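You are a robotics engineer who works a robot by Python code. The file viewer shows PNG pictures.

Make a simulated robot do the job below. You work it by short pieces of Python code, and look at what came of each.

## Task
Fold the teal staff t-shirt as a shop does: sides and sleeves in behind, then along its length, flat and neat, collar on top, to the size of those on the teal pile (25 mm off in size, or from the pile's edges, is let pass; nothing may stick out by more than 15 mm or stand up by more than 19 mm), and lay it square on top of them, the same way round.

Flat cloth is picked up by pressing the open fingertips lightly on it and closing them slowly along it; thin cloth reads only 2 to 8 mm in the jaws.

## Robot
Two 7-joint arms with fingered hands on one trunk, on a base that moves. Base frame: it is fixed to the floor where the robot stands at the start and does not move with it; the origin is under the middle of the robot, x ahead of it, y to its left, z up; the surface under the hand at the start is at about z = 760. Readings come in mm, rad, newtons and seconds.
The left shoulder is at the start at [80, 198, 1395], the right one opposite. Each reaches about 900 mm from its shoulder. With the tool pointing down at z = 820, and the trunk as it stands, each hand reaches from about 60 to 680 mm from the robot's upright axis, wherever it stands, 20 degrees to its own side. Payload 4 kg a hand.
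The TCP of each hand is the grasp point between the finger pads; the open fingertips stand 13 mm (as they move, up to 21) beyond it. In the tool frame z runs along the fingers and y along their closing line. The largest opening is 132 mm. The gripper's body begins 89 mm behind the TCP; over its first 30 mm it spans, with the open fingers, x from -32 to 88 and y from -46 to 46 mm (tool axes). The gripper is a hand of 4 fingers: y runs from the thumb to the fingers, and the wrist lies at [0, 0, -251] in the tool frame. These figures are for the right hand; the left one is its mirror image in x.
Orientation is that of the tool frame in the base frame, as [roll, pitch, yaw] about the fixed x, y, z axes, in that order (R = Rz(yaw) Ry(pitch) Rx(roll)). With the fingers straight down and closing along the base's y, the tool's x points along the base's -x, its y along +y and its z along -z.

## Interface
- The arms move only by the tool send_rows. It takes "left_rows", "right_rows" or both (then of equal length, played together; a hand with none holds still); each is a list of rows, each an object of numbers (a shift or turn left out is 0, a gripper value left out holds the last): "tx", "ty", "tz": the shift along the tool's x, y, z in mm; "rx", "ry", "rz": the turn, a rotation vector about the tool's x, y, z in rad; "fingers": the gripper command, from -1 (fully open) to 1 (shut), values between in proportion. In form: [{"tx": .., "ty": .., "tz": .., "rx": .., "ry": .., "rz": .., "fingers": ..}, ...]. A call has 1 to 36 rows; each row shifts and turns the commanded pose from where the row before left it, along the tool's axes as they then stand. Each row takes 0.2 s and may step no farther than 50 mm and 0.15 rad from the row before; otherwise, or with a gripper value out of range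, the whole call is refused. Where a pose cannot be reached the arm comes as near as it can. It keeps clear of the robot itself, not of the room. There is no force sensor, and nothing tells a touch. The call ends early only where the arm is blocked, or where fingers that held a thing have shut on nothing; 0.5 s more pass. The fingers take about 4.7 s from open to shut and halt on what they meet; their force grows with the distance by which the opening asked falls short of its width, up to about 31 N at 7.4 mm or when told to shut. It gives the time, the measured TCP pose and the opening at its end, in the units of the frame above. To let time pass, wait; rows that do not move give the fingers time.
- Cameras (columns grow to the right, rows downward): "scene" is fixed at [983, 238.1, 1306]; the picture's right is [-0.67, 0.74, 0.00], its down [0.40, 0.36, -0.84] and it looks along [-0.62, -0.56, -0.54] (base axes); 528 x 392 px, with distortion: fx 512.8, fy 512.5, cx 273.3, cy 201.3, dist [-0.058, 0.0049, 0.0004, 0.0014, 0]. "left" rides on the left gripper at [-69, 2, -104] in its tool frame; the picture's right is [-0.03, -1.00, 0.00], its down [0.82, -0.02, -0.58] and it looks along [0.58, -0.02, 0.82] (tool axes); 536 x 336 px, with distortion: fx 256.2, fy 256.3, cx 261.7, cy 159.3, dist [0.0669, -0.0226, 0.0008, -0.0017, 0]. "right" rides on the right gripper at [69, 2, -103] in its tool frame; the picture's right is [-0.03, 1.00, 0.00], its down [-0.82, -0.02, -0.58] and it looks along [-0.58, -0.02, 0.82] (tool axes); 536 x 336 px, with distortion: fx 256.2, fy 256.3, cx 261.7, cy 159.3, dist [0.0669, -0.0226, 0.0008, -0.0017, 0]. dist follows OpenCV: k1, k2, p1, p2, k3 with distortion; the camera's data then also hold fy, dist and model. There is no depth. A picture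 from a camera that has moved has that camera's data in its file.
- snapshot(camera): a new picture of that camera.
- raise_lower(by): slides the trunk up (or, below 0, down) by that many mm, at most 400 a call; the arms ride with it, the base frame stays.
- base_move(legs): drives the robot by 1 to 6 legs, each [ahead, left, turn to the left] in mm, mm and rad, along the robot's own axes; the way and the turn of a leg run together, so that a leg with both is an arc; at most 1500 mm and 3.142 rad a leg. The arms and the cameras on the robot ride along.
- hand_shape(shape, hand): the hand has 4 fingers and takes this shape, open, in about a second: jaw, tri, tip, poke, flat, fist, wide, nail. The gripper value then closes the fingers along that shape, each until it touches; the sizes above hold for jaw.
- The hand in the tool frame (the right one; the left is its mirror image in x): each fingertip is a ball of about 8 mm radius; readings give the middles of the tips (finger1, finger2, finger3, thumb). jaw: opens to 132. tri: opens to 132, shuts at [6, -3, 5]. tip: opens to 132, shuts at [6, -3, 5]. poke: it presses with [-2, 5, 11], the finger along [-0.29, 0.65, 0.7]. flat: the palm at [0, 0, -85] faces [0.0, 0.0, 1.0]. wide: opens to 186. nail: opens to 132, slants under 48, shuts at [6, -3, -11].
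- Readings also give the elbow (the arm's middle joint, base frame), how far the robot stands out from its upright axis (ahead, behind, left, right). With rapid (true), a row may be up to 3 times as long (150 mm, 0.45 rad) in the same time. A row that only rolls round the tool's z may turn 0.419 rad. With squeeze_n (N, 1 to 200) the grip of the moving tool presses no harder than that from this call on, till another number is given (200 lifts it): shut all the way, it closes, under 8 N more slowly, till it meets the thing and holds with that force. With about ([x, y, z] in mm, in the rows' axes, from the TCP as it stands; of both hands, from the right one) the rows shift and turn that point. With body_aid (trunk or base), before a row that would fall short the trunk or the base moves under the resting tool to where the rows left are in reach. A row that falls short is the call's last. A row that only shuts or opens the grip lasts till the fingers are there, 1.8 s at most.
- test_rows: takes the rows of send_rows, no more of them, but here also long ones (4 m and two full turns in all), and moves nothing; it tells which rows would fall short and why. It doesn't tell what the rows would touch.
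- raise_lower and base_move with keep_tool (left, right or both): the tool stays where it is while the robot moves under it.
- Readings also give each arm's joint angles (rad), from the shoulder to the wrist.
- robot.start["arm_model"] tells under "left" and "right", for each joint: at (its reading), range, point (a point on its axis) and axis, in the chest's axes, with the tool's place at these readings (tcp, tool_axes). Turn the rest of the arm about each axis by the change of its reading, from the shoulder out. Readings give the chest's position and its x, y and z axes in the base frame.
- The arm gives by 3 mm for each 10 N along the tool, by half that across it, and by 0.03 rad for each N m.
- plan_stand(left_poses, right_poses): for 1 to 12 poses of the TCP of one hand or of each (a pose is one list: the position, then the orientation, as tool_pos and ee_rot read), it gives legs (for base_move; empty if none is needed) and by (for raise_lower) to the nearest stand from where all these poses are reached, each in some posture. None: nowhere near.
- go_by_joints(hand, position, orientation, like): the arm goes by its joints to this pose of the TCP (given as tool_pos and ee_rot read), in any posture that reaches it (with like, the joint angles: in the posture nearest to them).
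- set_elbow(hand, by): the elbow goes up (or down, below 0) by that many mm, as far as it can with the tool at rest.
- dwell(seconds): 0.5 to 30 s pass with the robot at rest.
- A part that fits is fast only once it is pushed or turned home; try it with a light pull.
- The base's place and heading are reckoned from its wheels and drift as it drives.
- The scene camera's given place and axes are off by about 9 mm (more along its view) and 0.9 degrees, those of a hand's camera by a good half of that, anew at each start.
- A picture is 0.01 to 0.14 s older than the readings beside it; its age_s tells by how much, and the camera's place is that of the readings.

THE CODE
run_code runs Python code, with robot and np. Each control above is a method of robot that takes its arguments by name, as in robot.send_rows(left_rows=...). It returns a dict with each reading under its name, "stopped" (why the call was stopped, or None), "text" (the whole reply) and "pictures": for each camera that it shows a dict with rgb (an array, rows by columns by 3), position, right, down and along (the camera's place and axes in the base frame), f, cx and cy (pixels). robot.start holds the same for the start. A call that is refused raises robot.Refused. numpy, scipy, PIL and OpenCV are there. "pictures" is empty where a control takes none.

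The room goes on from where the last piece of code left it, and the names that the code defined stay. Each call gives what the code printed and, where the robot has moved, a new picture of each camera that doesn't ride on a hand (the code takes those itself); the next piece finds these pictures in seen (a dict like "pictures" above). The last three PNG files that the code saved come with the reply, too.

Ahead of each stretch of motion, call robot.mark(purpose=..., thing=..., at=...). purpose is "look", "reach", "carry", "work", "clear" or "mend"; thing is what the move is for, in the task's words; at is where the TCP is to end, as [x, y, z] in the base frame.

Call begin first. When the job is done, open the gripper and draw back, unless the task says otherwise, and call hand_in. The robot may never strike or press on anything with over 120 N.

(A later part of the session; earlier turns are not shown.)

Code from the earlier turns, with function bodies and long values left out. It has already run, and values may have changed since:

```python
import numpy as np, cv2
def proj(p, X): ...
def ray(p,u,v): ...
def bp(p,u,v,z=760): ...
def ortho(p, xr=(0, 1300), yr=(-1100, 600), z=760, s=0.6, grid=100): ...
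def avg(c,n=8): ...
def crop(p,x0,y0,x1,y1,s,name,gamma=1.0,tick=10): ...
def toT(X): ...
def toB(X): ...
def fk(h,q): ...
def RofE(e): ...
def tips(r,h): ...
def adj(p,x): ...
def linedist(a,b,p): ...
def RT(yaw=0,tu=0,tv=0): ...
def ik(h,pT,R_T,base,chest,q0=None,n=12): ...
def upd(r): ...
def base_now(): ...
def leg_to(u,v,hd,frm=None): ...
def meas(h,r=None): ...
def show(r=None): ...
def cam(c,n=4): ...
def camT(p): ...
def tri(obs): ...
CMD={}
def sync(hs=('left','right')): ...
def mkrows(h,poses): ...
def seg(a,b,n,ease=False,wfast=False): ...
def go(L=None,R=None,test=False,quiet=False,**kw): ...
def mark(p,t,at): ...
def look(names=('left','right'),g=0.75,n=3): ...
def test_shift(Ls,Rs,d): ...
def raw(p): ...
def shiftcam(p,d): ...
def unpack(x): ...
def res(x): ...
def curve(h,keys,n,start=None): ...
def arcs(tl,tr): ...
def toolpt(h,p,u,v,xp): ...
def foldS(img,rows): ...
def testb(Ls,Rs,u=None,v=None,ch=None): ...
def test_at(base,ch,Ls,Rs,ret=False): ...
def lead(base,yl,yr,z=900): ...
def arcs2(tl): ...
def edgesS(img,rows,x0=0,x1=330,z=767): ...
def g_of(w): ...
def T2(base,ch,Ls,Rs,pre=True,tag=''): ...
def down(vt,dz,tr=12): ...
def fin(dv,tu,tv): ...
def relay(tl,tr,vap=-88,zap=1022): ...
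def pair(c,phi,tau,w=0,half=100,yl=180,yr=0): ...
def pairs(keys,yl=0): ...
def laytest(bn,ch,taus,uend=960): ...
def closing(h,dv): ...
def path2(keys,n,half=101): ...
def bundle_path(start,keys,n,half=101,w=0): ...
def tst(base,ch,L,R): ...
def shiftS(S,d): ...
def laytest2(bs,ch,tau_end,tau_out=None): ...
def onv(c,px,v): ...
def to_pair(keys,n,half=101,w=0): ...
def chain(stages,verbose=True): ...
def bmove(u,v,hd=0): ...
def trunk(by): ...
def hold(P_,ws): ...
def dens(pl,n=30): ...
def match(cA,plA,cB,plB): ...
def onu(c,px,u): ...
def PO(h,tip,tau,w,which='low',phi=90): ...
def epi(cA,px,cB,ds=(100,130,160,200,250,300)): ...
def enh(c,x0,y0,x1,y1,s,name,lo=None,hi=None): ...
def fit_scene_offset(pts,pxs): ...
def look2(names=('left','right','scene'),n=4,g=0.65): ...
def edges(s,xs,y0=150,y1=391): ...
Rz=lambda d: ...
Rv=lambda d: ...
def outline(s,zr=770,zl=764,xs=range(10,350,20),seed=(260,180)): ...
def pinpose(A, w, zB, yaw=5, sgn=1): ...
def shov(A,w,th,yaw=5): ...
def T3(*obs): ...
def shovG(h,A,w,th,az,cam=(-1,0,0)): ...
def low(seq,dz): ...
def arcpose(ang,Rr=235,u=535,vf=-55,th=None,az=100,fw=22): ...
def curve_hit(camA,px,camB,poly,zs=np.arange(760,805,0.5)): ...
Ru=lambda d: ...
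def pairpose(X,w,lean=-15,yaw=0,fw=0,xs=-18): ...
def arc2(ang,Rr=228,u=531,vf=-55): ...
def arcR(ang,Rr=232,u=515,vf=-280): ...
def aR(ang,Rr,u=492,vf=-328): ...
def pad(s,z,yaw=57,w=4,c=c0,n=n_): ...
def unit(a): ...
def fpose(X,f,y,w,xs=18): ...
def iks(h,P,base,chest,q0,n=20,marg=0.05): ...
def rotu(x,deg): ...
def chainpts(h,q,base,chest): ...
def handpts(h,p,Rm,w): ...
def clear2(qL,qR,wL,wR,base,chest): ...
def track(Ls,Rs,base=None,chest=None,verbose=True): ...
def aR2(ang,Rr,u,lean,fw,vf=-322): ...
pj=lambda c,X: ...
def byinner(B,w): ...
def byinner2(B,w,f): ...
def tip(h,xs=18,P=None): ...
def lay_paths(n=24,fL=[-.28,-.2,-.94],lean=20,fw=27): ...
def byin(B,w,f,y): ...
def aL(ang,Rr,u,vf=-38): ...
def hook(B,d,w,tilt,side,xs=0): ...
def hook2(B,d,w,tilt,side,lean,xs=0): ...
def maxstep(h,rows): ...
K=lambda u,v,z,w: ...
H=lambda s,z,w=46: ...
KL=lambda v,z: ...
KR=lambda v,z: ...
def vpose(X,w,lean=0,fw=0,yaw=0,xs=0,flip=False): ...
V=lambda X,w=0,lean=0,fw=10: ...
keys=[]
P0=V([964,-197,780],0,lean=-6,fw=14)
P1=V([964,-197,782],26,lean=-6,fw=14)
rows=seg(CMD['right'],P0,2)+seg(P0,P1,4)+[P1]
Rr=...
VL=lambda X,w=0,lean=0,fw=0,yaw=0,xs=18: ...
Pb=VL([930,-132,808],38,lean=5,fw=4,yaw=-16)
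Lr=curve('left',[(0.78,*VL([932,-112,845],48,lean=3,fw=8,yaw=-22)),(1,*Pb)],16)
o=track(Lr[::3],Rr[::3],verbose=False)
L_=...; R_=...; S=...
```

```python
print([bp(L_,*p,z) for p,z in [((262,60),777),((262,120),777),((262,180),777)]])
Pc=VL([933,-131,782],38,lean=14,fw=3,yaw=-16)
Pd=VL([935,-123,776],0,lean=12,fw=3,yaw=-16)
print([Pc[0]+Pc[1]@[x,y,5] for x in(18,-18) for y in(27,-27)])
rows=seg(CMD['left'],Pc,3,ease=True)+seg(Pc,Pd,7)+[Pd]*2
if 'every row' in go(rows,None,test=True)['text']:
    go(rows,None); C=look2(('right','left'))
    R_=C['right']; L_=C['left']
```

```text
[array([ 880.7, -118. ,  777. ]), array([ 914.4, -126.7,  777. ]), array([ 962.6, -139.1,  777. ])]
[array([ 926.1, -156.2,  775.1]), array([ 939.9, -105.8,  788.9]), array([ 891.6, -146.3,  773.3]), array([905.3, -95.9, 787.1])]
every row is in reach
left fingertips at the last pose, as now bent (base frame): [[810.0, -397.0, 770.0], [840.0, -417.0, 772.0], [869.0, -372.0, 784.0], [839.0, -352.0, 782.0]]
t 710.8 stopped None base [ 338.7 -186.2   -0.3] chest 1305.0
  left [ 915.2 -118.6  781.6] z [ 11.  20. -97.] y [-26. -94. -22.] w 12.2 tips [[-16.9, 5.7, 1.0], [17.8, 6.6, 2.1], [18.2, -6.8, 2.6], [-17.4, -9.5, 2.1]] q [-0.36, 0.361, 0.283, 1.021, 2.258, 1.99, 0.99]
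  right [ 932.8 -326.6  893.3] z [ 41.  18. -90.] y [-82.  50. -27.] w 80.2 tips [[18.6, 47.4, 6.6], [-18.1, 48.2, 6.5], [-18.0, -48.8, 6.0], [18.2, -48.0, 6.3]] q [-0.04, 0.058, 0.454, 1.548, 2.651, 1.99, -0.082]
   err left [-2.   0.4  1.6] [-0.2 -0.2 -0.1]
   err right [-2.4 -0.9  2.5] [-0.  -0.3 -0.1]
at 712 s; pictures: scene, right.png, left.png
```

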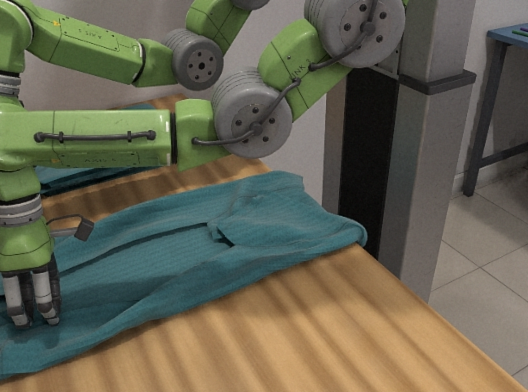

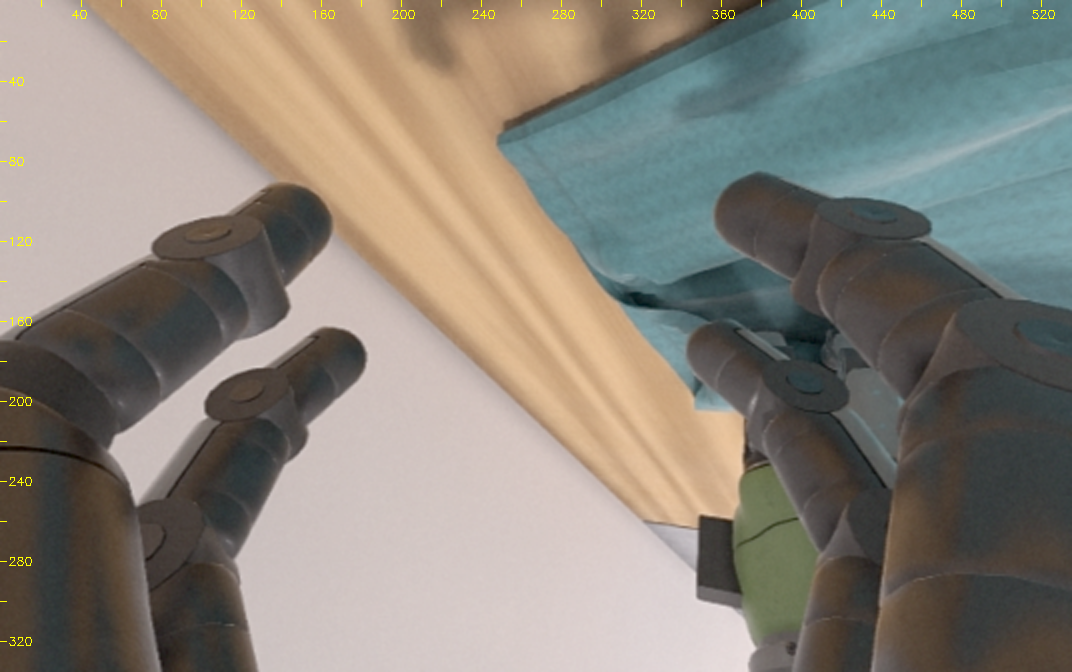

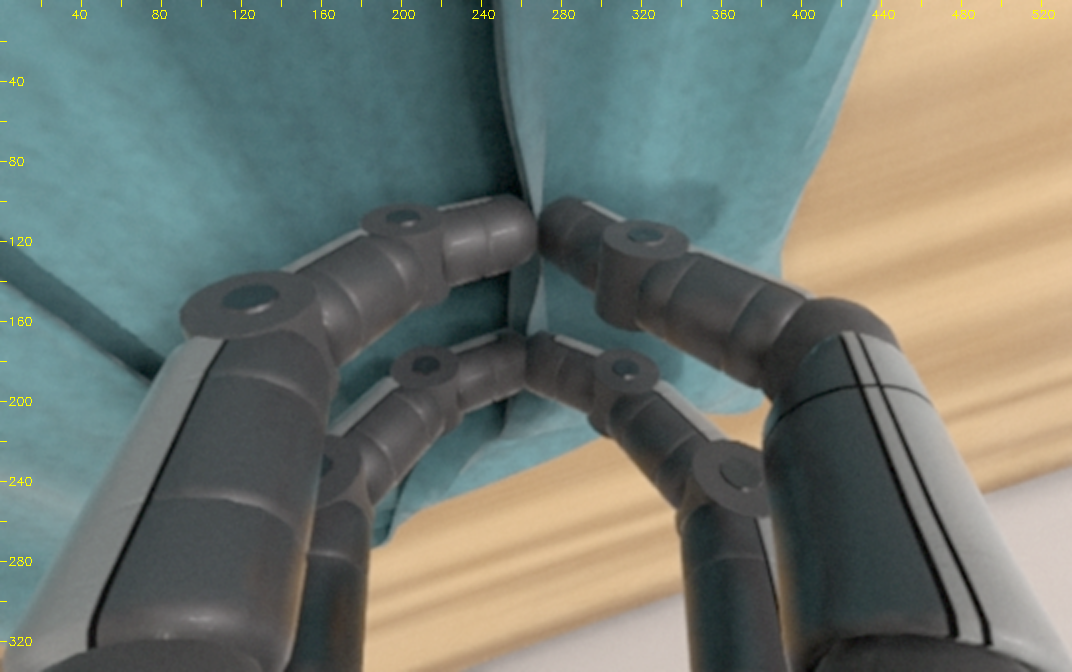

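```python
import inspect
show()
```

```text
t 710.8 stopped None base [ 338.7 -186.2   -0.3] chest 1305.0
  left [ 915.2 -118.6  781.6] z [ 11.  20. -97.] y [-26. -94. -22.] w 12.2 tips [[-16.9, 5.7, 1.0], [17.8, 6.6, 2.1], [18.2, -6.8, 2.6], [-17.4, -9.5, 2.1]] q [-0.36, 0.361, 0.283, 1.021, 2.258, 1.99, 0.99]
  right [ 932.8 -326.6  893.3] z [ 41.  18. -90.] y [-82.  50. -27.] w 80.2 tips [[18.6, 47.4, 6.6], [-18.1, 48.2, 6.5], [-18.0, -48.8, 6.0], [18.2, -48.0, 6.3]] q [-0.04, 0.058, 0.454, 1.548, 2.651, 1.99, -0.082]
at 712 s; pictures: none, as the robot has not moved
```

```python
c=look2()
print({k:(v['position'],v['rgb'].shape) for k,v in c.items()})
```

```text
{'left': (array([ 837.7, -123.4,  877. ]), (336, 536, 3)), 'right': (array([ 866.1, -397.4,  958.8]), (336, 536, 3)), 'scene': (array([ 874.1,  486. , 1296.8]), (392, 528, 3))}
at 712 s; pictures: left.png, right.png, scene.png
```

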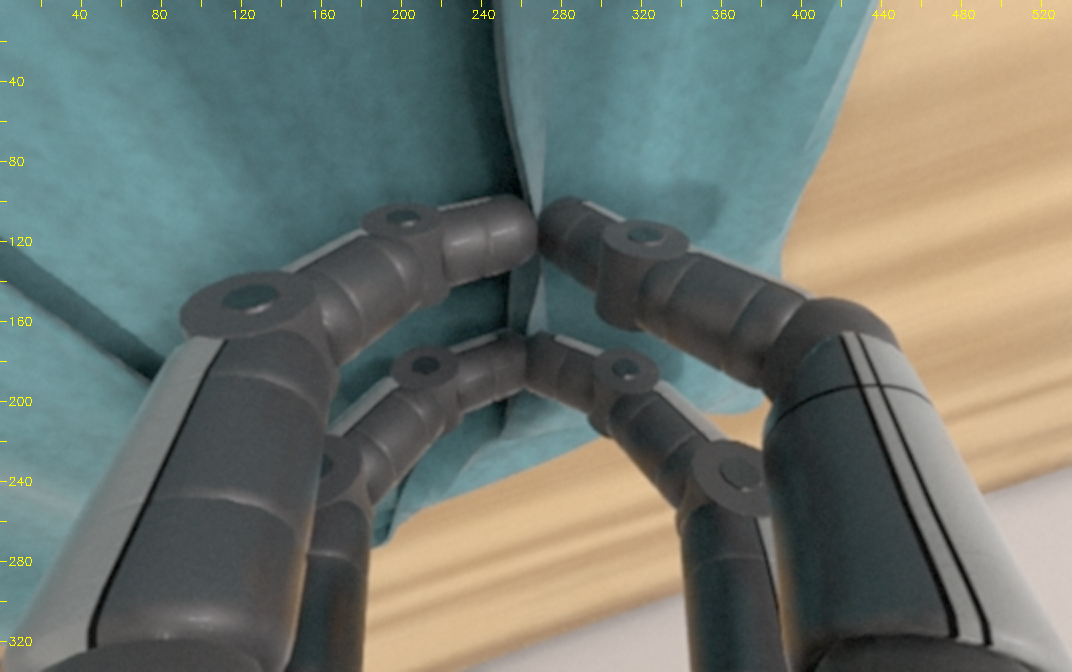

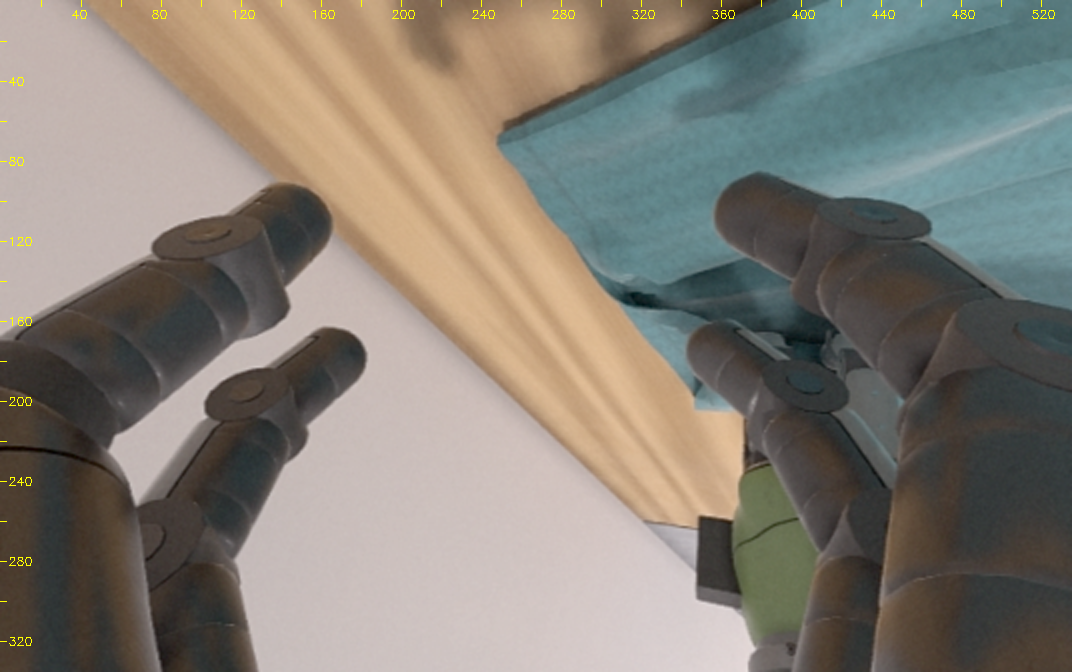

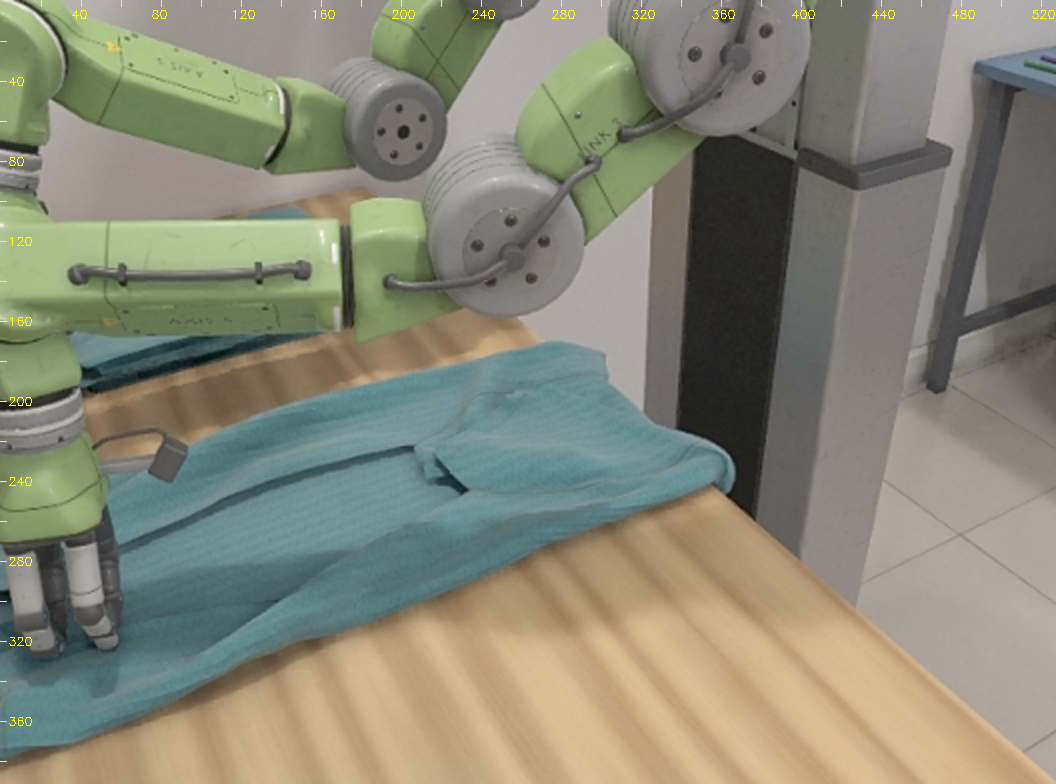

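```python
mark('work','teal staff t-shirt: left side flap',[945,-98,835])
Ls=curve('left',[(0.4,*VL([938,-118,800],0,lean=12,fw=4,yaw=-12)),(1,*VL([946,-98,832],0,lean=10,fw=6,yaw=-4))],8)
t=go(L=Ls,test=True)
if 'every row' in t['text']:
    go(L=Ls); c=look2()
```

```text
every row is in reach
left fingertips at the last pose, as now bent (base frame): [[836.0, -367.0, 833.0], [870.0, -379.0, 837.0], [873.0, -371.0, 838.0], [842.0, -353.0, 834.0]]
t 714.3 stopped None base [ 338.7 -186.2   -0.3] chest 1305.0
  left [925.8 -96.8 836.4] z [ 12.  18. -98.] y [ -5. -98. -18.] w 11.9 tips [[-16.9, 5.7, 1.0], [17.4, 5.1, 1.3], [18.6, -3.2, 0.9], [-17.8, -7.9, 2.9]] q [-0.304, 0.323, 0.393, 1.105, 2.162, 2.185, 1.004]
  right [ 933.  -326.5  893.2] z [ 41.  18. -90.] y [-82.  50. -27.] w 80.2 tips [[18.6, 47.4, 6.6], [-18.1, 48.2, 6.5], [-18.0, -48.8, 6.0], [18.2, -48.0, 6.3]] q [-0.04, 0.058, 0.454, 1.548, 2.651, 1.99, -0.082]
   err left [-1.8  0.8  1.4] [ 0.3 -0.1 -0.1]
   err right [-2.2 -0.9  2.4] [-0.  -0.3 -0.1]
at 715 s; pictures: scene, left.png, right.png, scene.png
```

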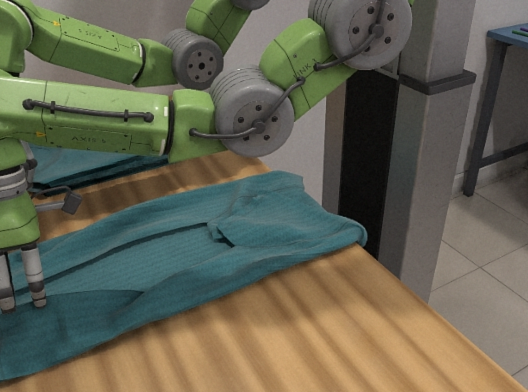

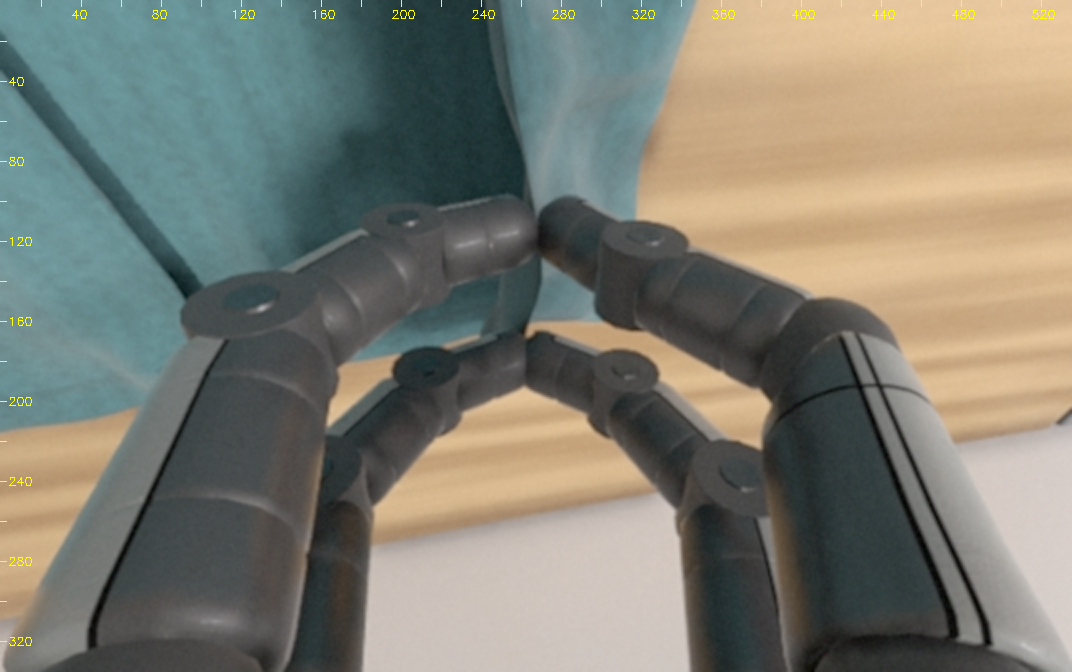

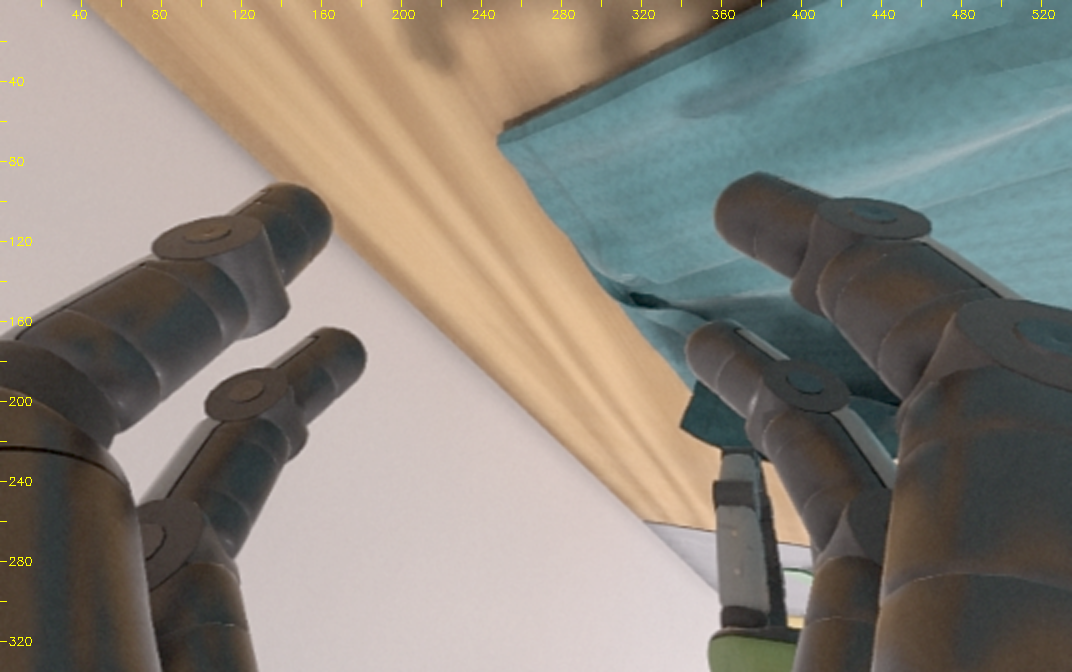

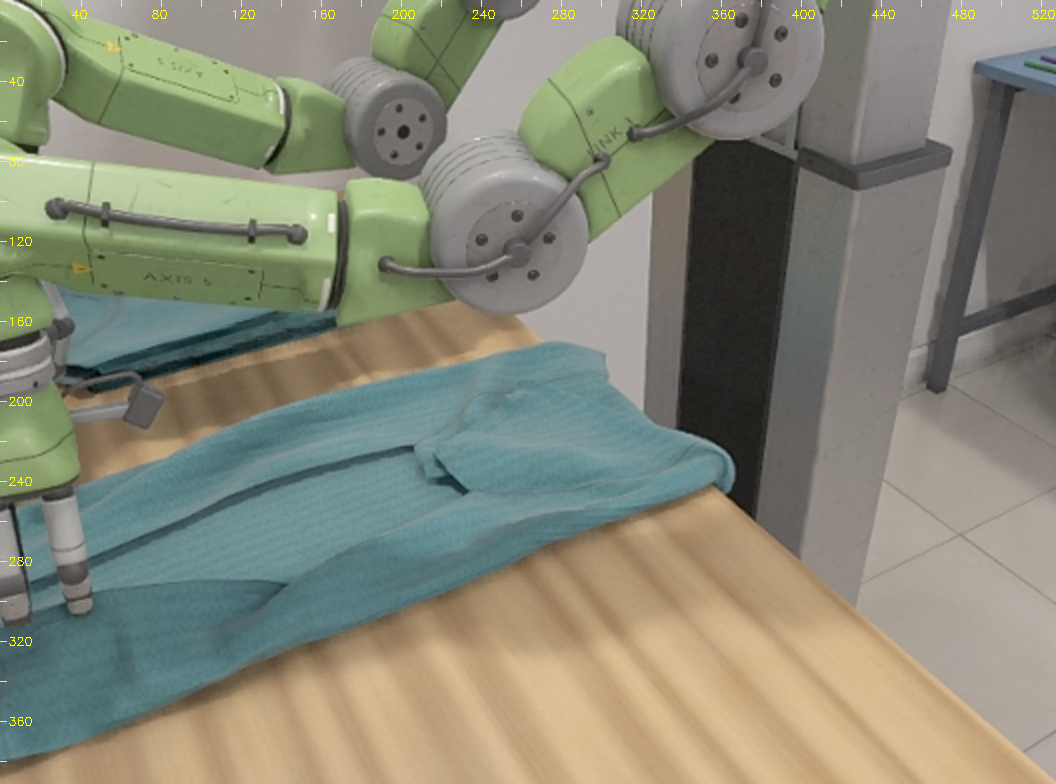

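```python
c=look2(n=8)
enh(c['right'],240,100,460,280,5,'a.png')
enh(c['scene'],0,200,280,392,4,'b.png')
enh(c['left'],160,0,400,220,4,'c.png')
for p in [(340,212),(347,190),(320,166),(295,135),(250,68)]:
    print(p,bp(c['right'],*p,z=766),bp(c['right'],*p,z=810))
for p in [(40,297),(100,290),(143,291),(170,272),(200,258),(235,246),(110,318),(130,300),(0,378),(60,360),(120,332),(180,307),(240,283)]:
    print(p,bp(c['scene'],*p,z=765),bp(c['scene'],*p,z=785),bp(c['scene'],*p,z=805))
```

```text
(340, 212) [1020.5    2.2  766. ] [985.2 -88.9 810. ]
(347, 190) [985.9 -70.2 766. ] [ 958.5 -144.9  810. ]
(320, 166) [1001.4 -135.   766. ] [ 970.5 -194.8  810. ]
(295, 135) [1006.2 -201.4  766. ] [ 974.2 -246.1  810. ]
(250, 68) [1005.4 -299.8  766. ] [ 973.6 -322.1  810. ]
(40, 297) [ 905.6 -172.3  765. ] [ 904.4 -147.5  785. ] [ 903.2 -122.8  805. ]
(100, 290) [ 822.  -142.5  765. ] [ 823.9 -118.8  785. ] [825.9 -95.2 805. ]
(143, 291) [ 765.4 -107.6  765. ] [769.5 -85.3 785. ] [773.6 -63.  805. ]
(170, 272) [ 714.6 -128.5  765. ] [ 720.6 -105.3  785. ] [726.6 -82.2 805. ]
(200, 258) [ 659.9 -136.7  765. ] [ 667.9 -113.3  785. ] [676.  -89.9 805. ]
(235, 246) [ 596.5 -136.4  765. ] [ 607. -113.  785.] [617.4 -89.6 805. ]
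(110, 318) [824.1 -77.1 765. ] [825.9 -55.9 785. ] [827.8 -34.7 805. ]
(130, 300) [788.3 -98.5 765. ] [791.5 -76.6 785. ] [794.7 -54.6 805. ]
(0, 378) [975.9 -42.8 765. ] [972.1 -22.9 785. ] [968.3  -3.  805. ]
(60, 360) [902.  -34.9 765. ] [901.  -15.3 785. ] [899.9   4.3 805. ]
(120, 332) [819.  -43.9 765. ] [821. -24. 785.] [823.1  -4.1 805. ]
(180, 307) [729. -48. 765.] [734.5 -28.  785. ] [739.9  -7.9 805. ]
(240, 283) [630.4 -50.4 765. ] [639.6 -30.2 785. ] [648.7 -10.  805. ]
at 715 s; pictures: a.png, b.png, c.png
```

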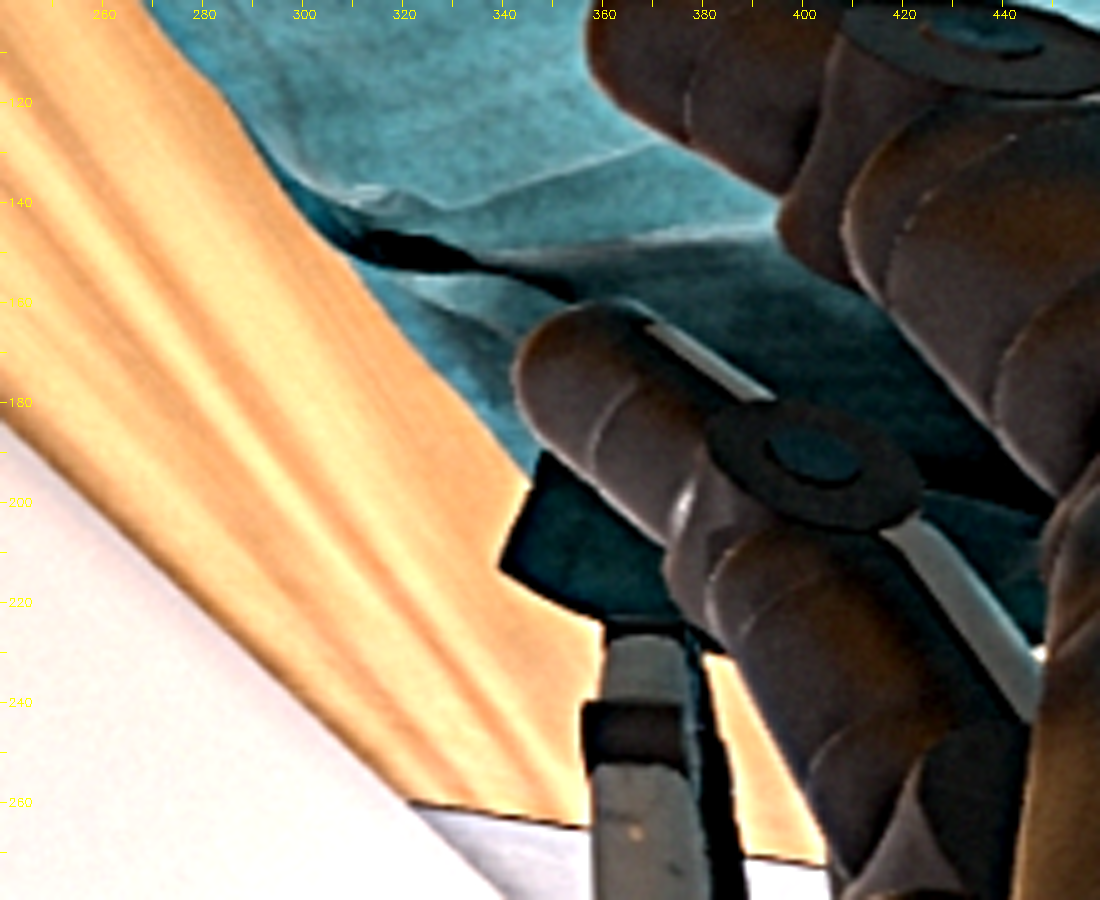

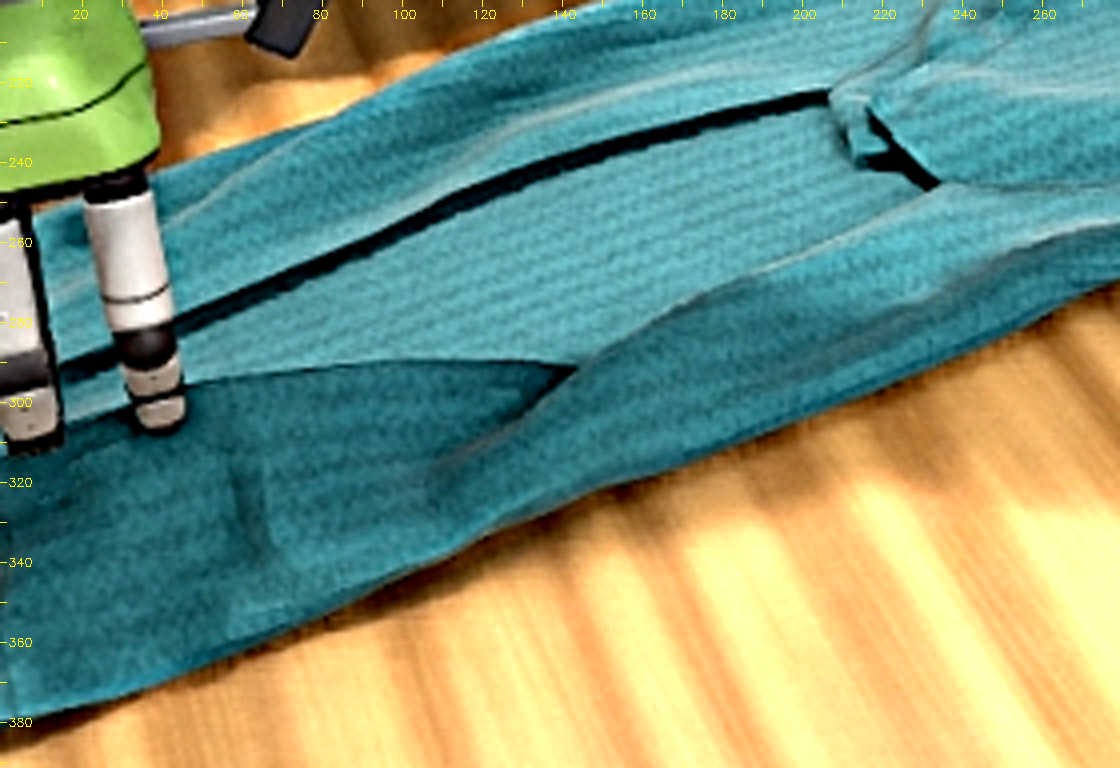

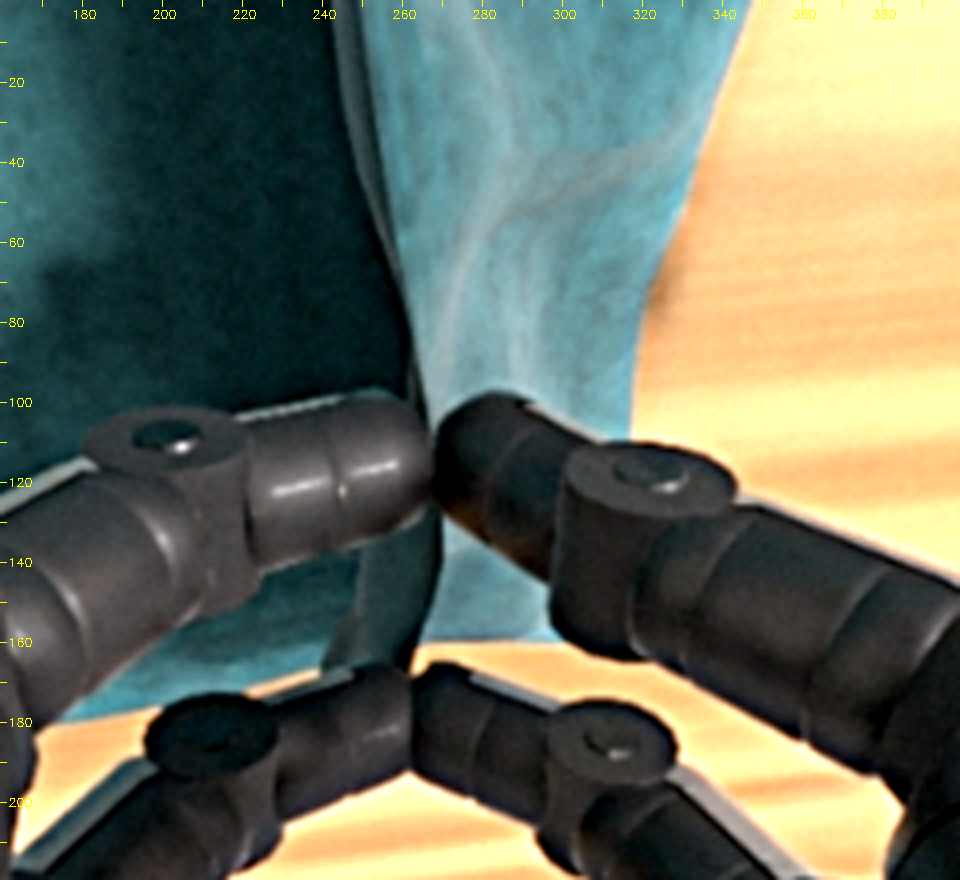

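```python
Ls=seg(CMD['left'],VL([960,-98,842],0,lean=10,fw=7,yaw=0),5)
t=go(L=Ls,test=True)
if 'every row' in t['text']:
    go(L=Ls); c=look2(n=6)
    enh(c['scene'],0,200,280,392,4,'b.png')
```

```text
every row is in reach
left fingertips at the last pose, as now bent (base frame): [[849.0, -373.0, 842.0], [884.0, -383.0, 847.0], [886.0, -375.0, 848.0], [853.0, -360.0, 843.0]]
t 716.0 stopped None base [ 338.7 -186.2   -0.3] chest 1305.0
  left [939.7 -98.  846.2] z [ 13.  17. -98.] y [  2. -98. -17.] w 11.9 tips [[-16.9, 5.7, 1.0], [17.4, 5.1, 1.3], [18.6, -3.2, 0.9], [-17.8, -7.9, 2.9]] q [-0.297, 0.375, 0.375, 1.077, 2.169, 2.18, 1.072]
  right [ 933.  -326.6  893.1] z [ 41.  18. -90.] y [-82.  50. -27.] w 80.2 tips [[18.6, 47.4, 6.6], [-18.1, 48.2, 6.5], [-18.0, -48.8, 6.0], [18.2, -48.0, 6.3]] q [-0.04, 0.058, 0.454, 1.548, 2.651, 1.99, -0.082]
   err left [-1.8  0.9  1.5] [ 0.  -0.3 -0.2]
   err right [-2.2 -1.   2.3] [-0.  -0.3 -0.1]
at 716 s; pictures: scene, right.png, scene.png, b.png
```

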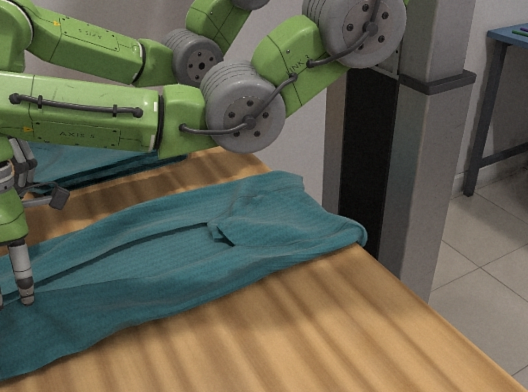

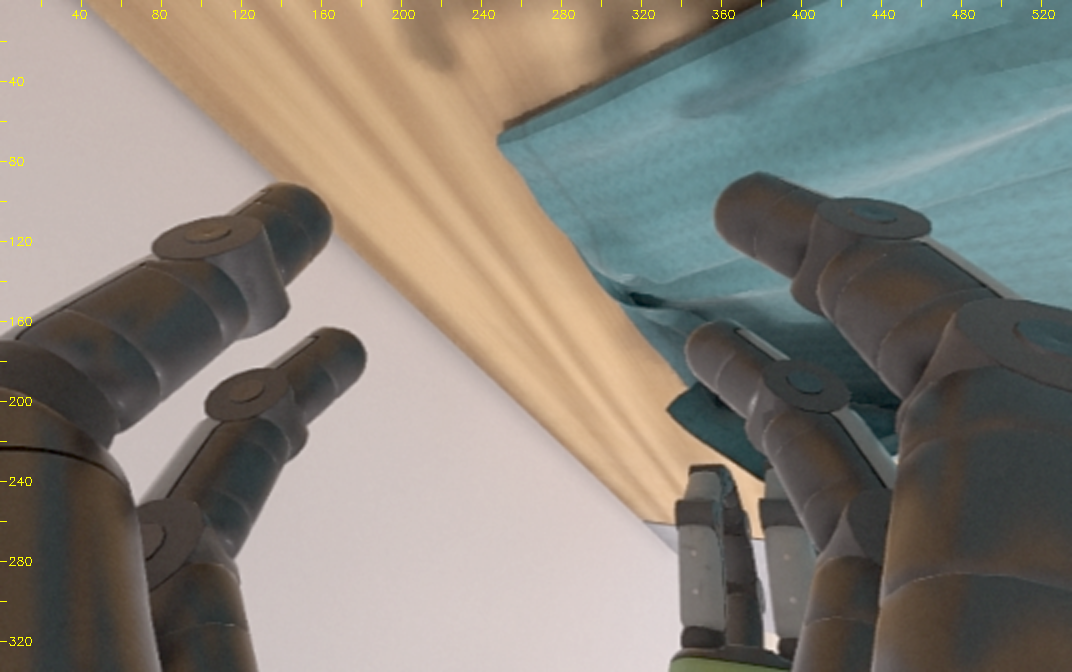

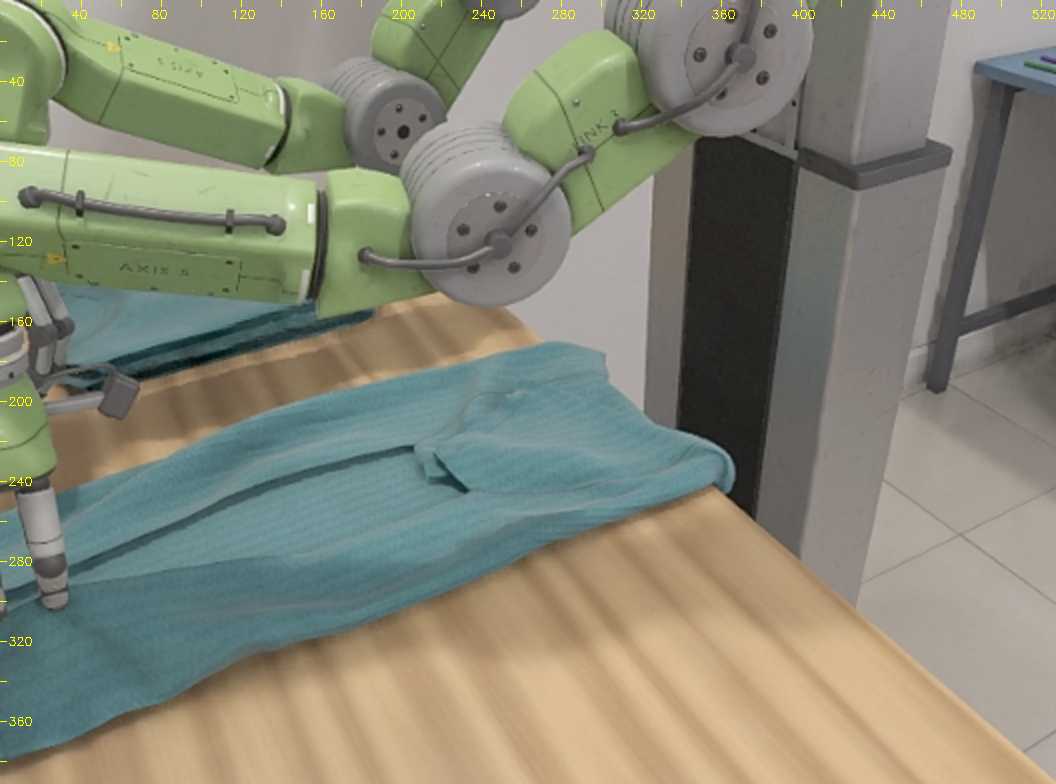

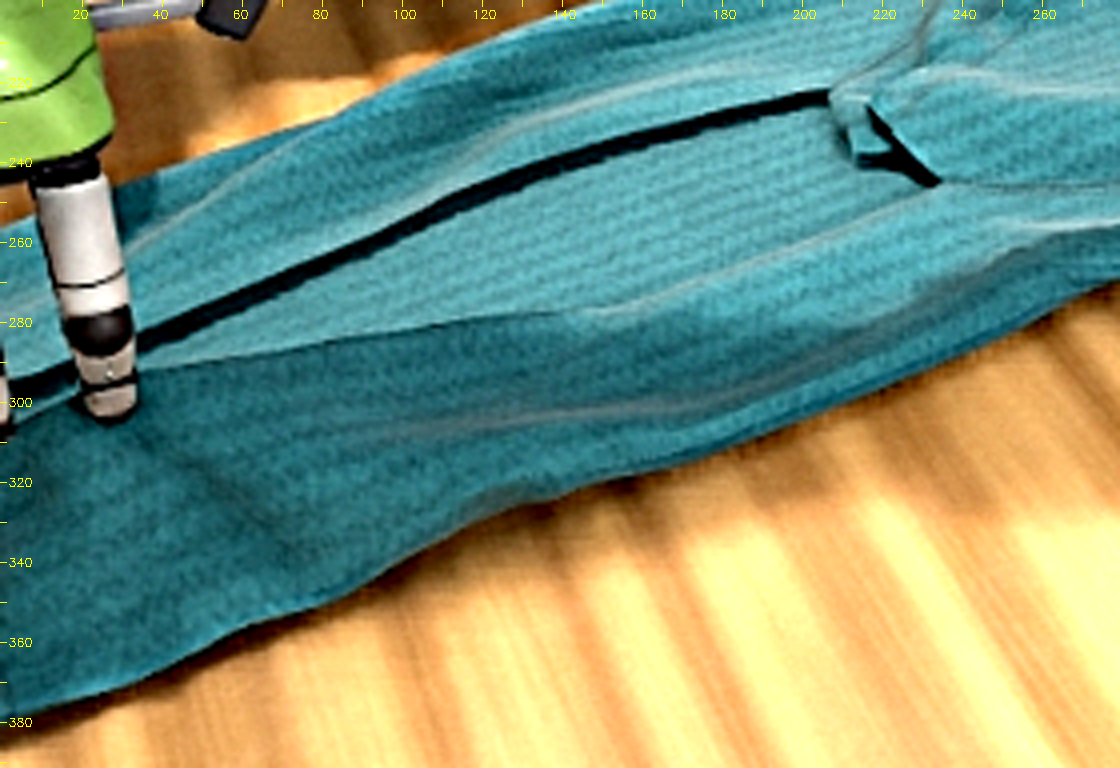

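```python
P=CMD['left']; Xn=P[0]+P[1]@np.array([-18,0,5.]); print(Xn)
mark('work','teal staff t-shirt: left side flap',[944,-140,785])
Ls=curve('left',[(0.6,*VL([926,-128,826],0,lean=16,fw=12,yaw=0,xs=-18)),(1,*VL([927,-140,808],0,lean=18,fw=14,yaw=0,xs=-18))],7)
t=go(L=Ls,test=True)
tr=track(Ls,[CMD['right']]*len(Ls))
if 'every row' in t['text'] and min(x[4][0] for x in tr)>10:
    go(L=Ls); c=look2(n=6)
```

```text
[924.3 -98.  837.6]
every row is in reach
left fingertips at the last pose, as now bent (base frame): [[839.0, -415.0, 811.0], [873.0, -424.0, 821.0], [875.0, -416.0, 823.0], [842.0, -401.0, 815.0]]
[0.0, 0.0, 2.17, 2.66] [98, 19, 47]
[0.0, 0.0, 2.15, 2.66] [83, 18, 20]
[0.0, 0.0, 2.13, 2.66] [69, 18, 20]
[0.0, 0.0, 2.12, 2.66] [56, 18, 20]
[0.0, 0.0, 2.11, 2.66] [46, 18, 20]
[0.0, 0.0, 2.11, 2.66] [38, 18, 20]
[0.0, 0.0, 2.11, 2.66] [31, 18, 47]
t 718.2 stopped None base [ 338.7 -186.2   -0.3] chest 1305.0
  left [ 941.3 -141.7  818.4] z [ 23.  31. -92.] y [  7. -95. -30.] w 11.9 tips [[-16.9, 5.7, 1.0], [17.4, 5.1, 1.3], [18.6, -3.2, 0.9], [-17.8, -7.9, 2.9]] q [-0.456, 0.431, 0.257, 1.021, 2.098, 1.983, 1.379]
  right [ 932.9 -326.9  893.2] z [ 41.  18. -90.] y [-82.  50. -27.] w 80.2 tips [[18.6, 47.4, 6.6], [-18.1, 48.2, 6.5], [-18.0, -48.8, 6.0], [18.2, -48.0, 6.3]] q [-0.04, 0.058, 0.454, 1.548, 2.651, 1.99, -0.082]
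   err left [-2.  -0.1  1.4] [-0.1 -0.2 -0.3]
   err right [-2.3 -1.2  2.4] [-0.  -0.3 -0.1]
at 718 s; pictures: scene, left.png, right.png, scene.png
```

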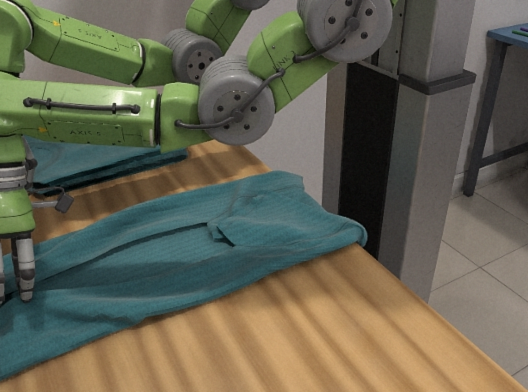

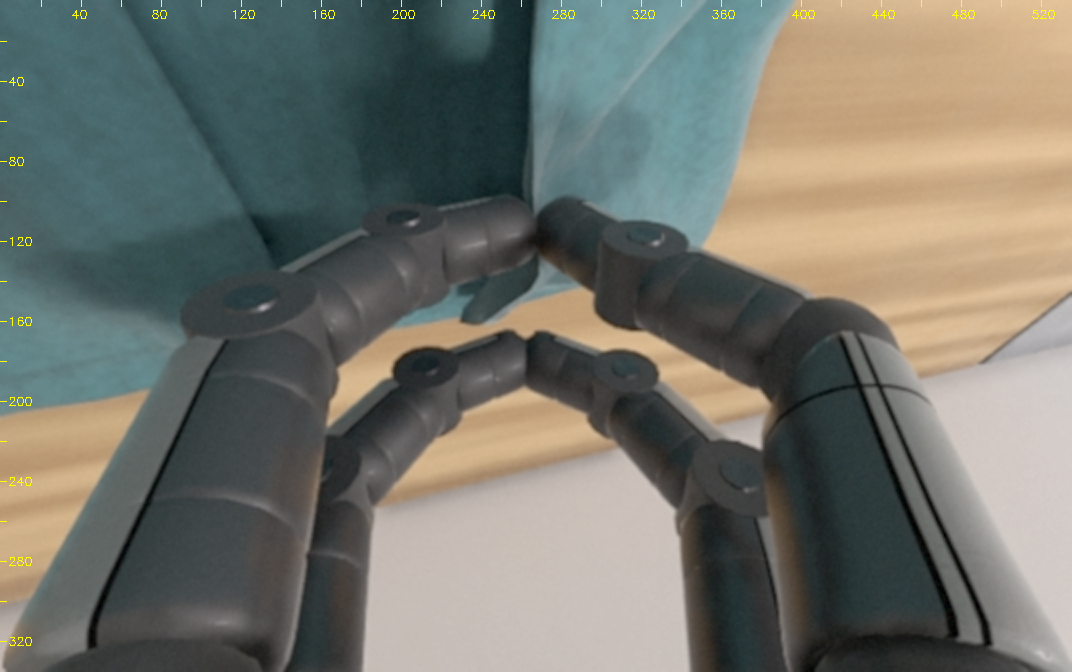

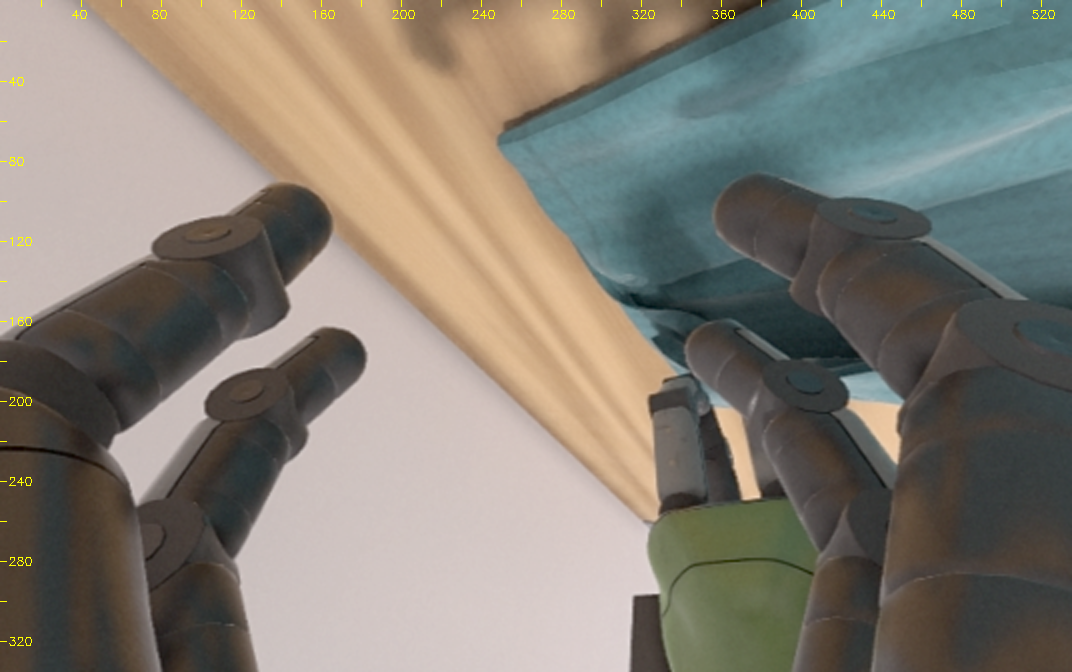

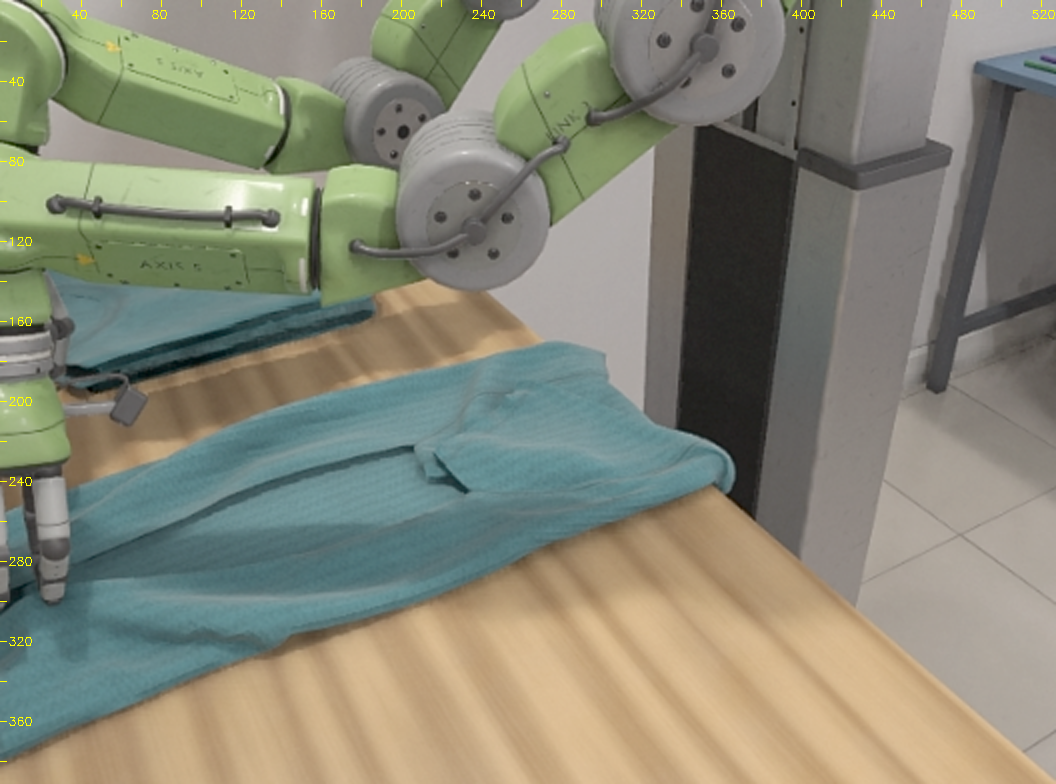

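```python
enh(c['right'],270,110,460,230,6,'a.png')
enh(c['scene'],0,200,280,392,4,'b.png')
enh(c['left'],160,40,400,200,5,'c.png')
for p in [(0,375),(40,358),(80,342),(120,328),(142,320),(180,307),(210,295),(240,283),(280,270)]:
    print(p,bp(c['scene'],*p,z=764))
for p in [(395,0),(375,50),(365,85),(350,120),(290,145),(200,162),(233,160)]:
    print(p,bp(c['left'],*p,z=766),bp(c['left'],*p,z=785))
```

```text
(0, 375) [975.6 -48.8 764. ]
(40, 358) [925.  -52.3 764. ]
(80, 342) [871.8 -54.1 764. ]
(120, 328) [816.8 -52.2 764. ]
(142, 320) [785.1 -51.7 764. ]
(180, 307) [728.7 -49.1 764. ]
(210, 295) [680.6 -50.2 764. ]
(240, 283) [630.  -51.4 764. ]
(280, 270) [561.7 -46.7 764. ]
(395, 0) [895.5 -57.1 766. ] [889.  -74.7 785. ]
(375, 50) [922.9 -55.6 766. ] [912.3 -73.4 785. ]
(365, 85) [948.3 -50.8 766. ] [934.  -69.3 785. ]
(350, 120) [980.5 -49.7 766. ] [961.5 -68.4 785. ]
(290, 145) [999.  -98.5 766. ] [ 977.3 -110.   785. ]
(200, 162) [1001.9 -171.   766. ] [ 979.8 -171.9  785. ]
(233, 160) [1006.  -145.9  766. ] [ 983.2 -150.4  785. ]
at 718 s; pictures: a.png, b.png, c.png
```

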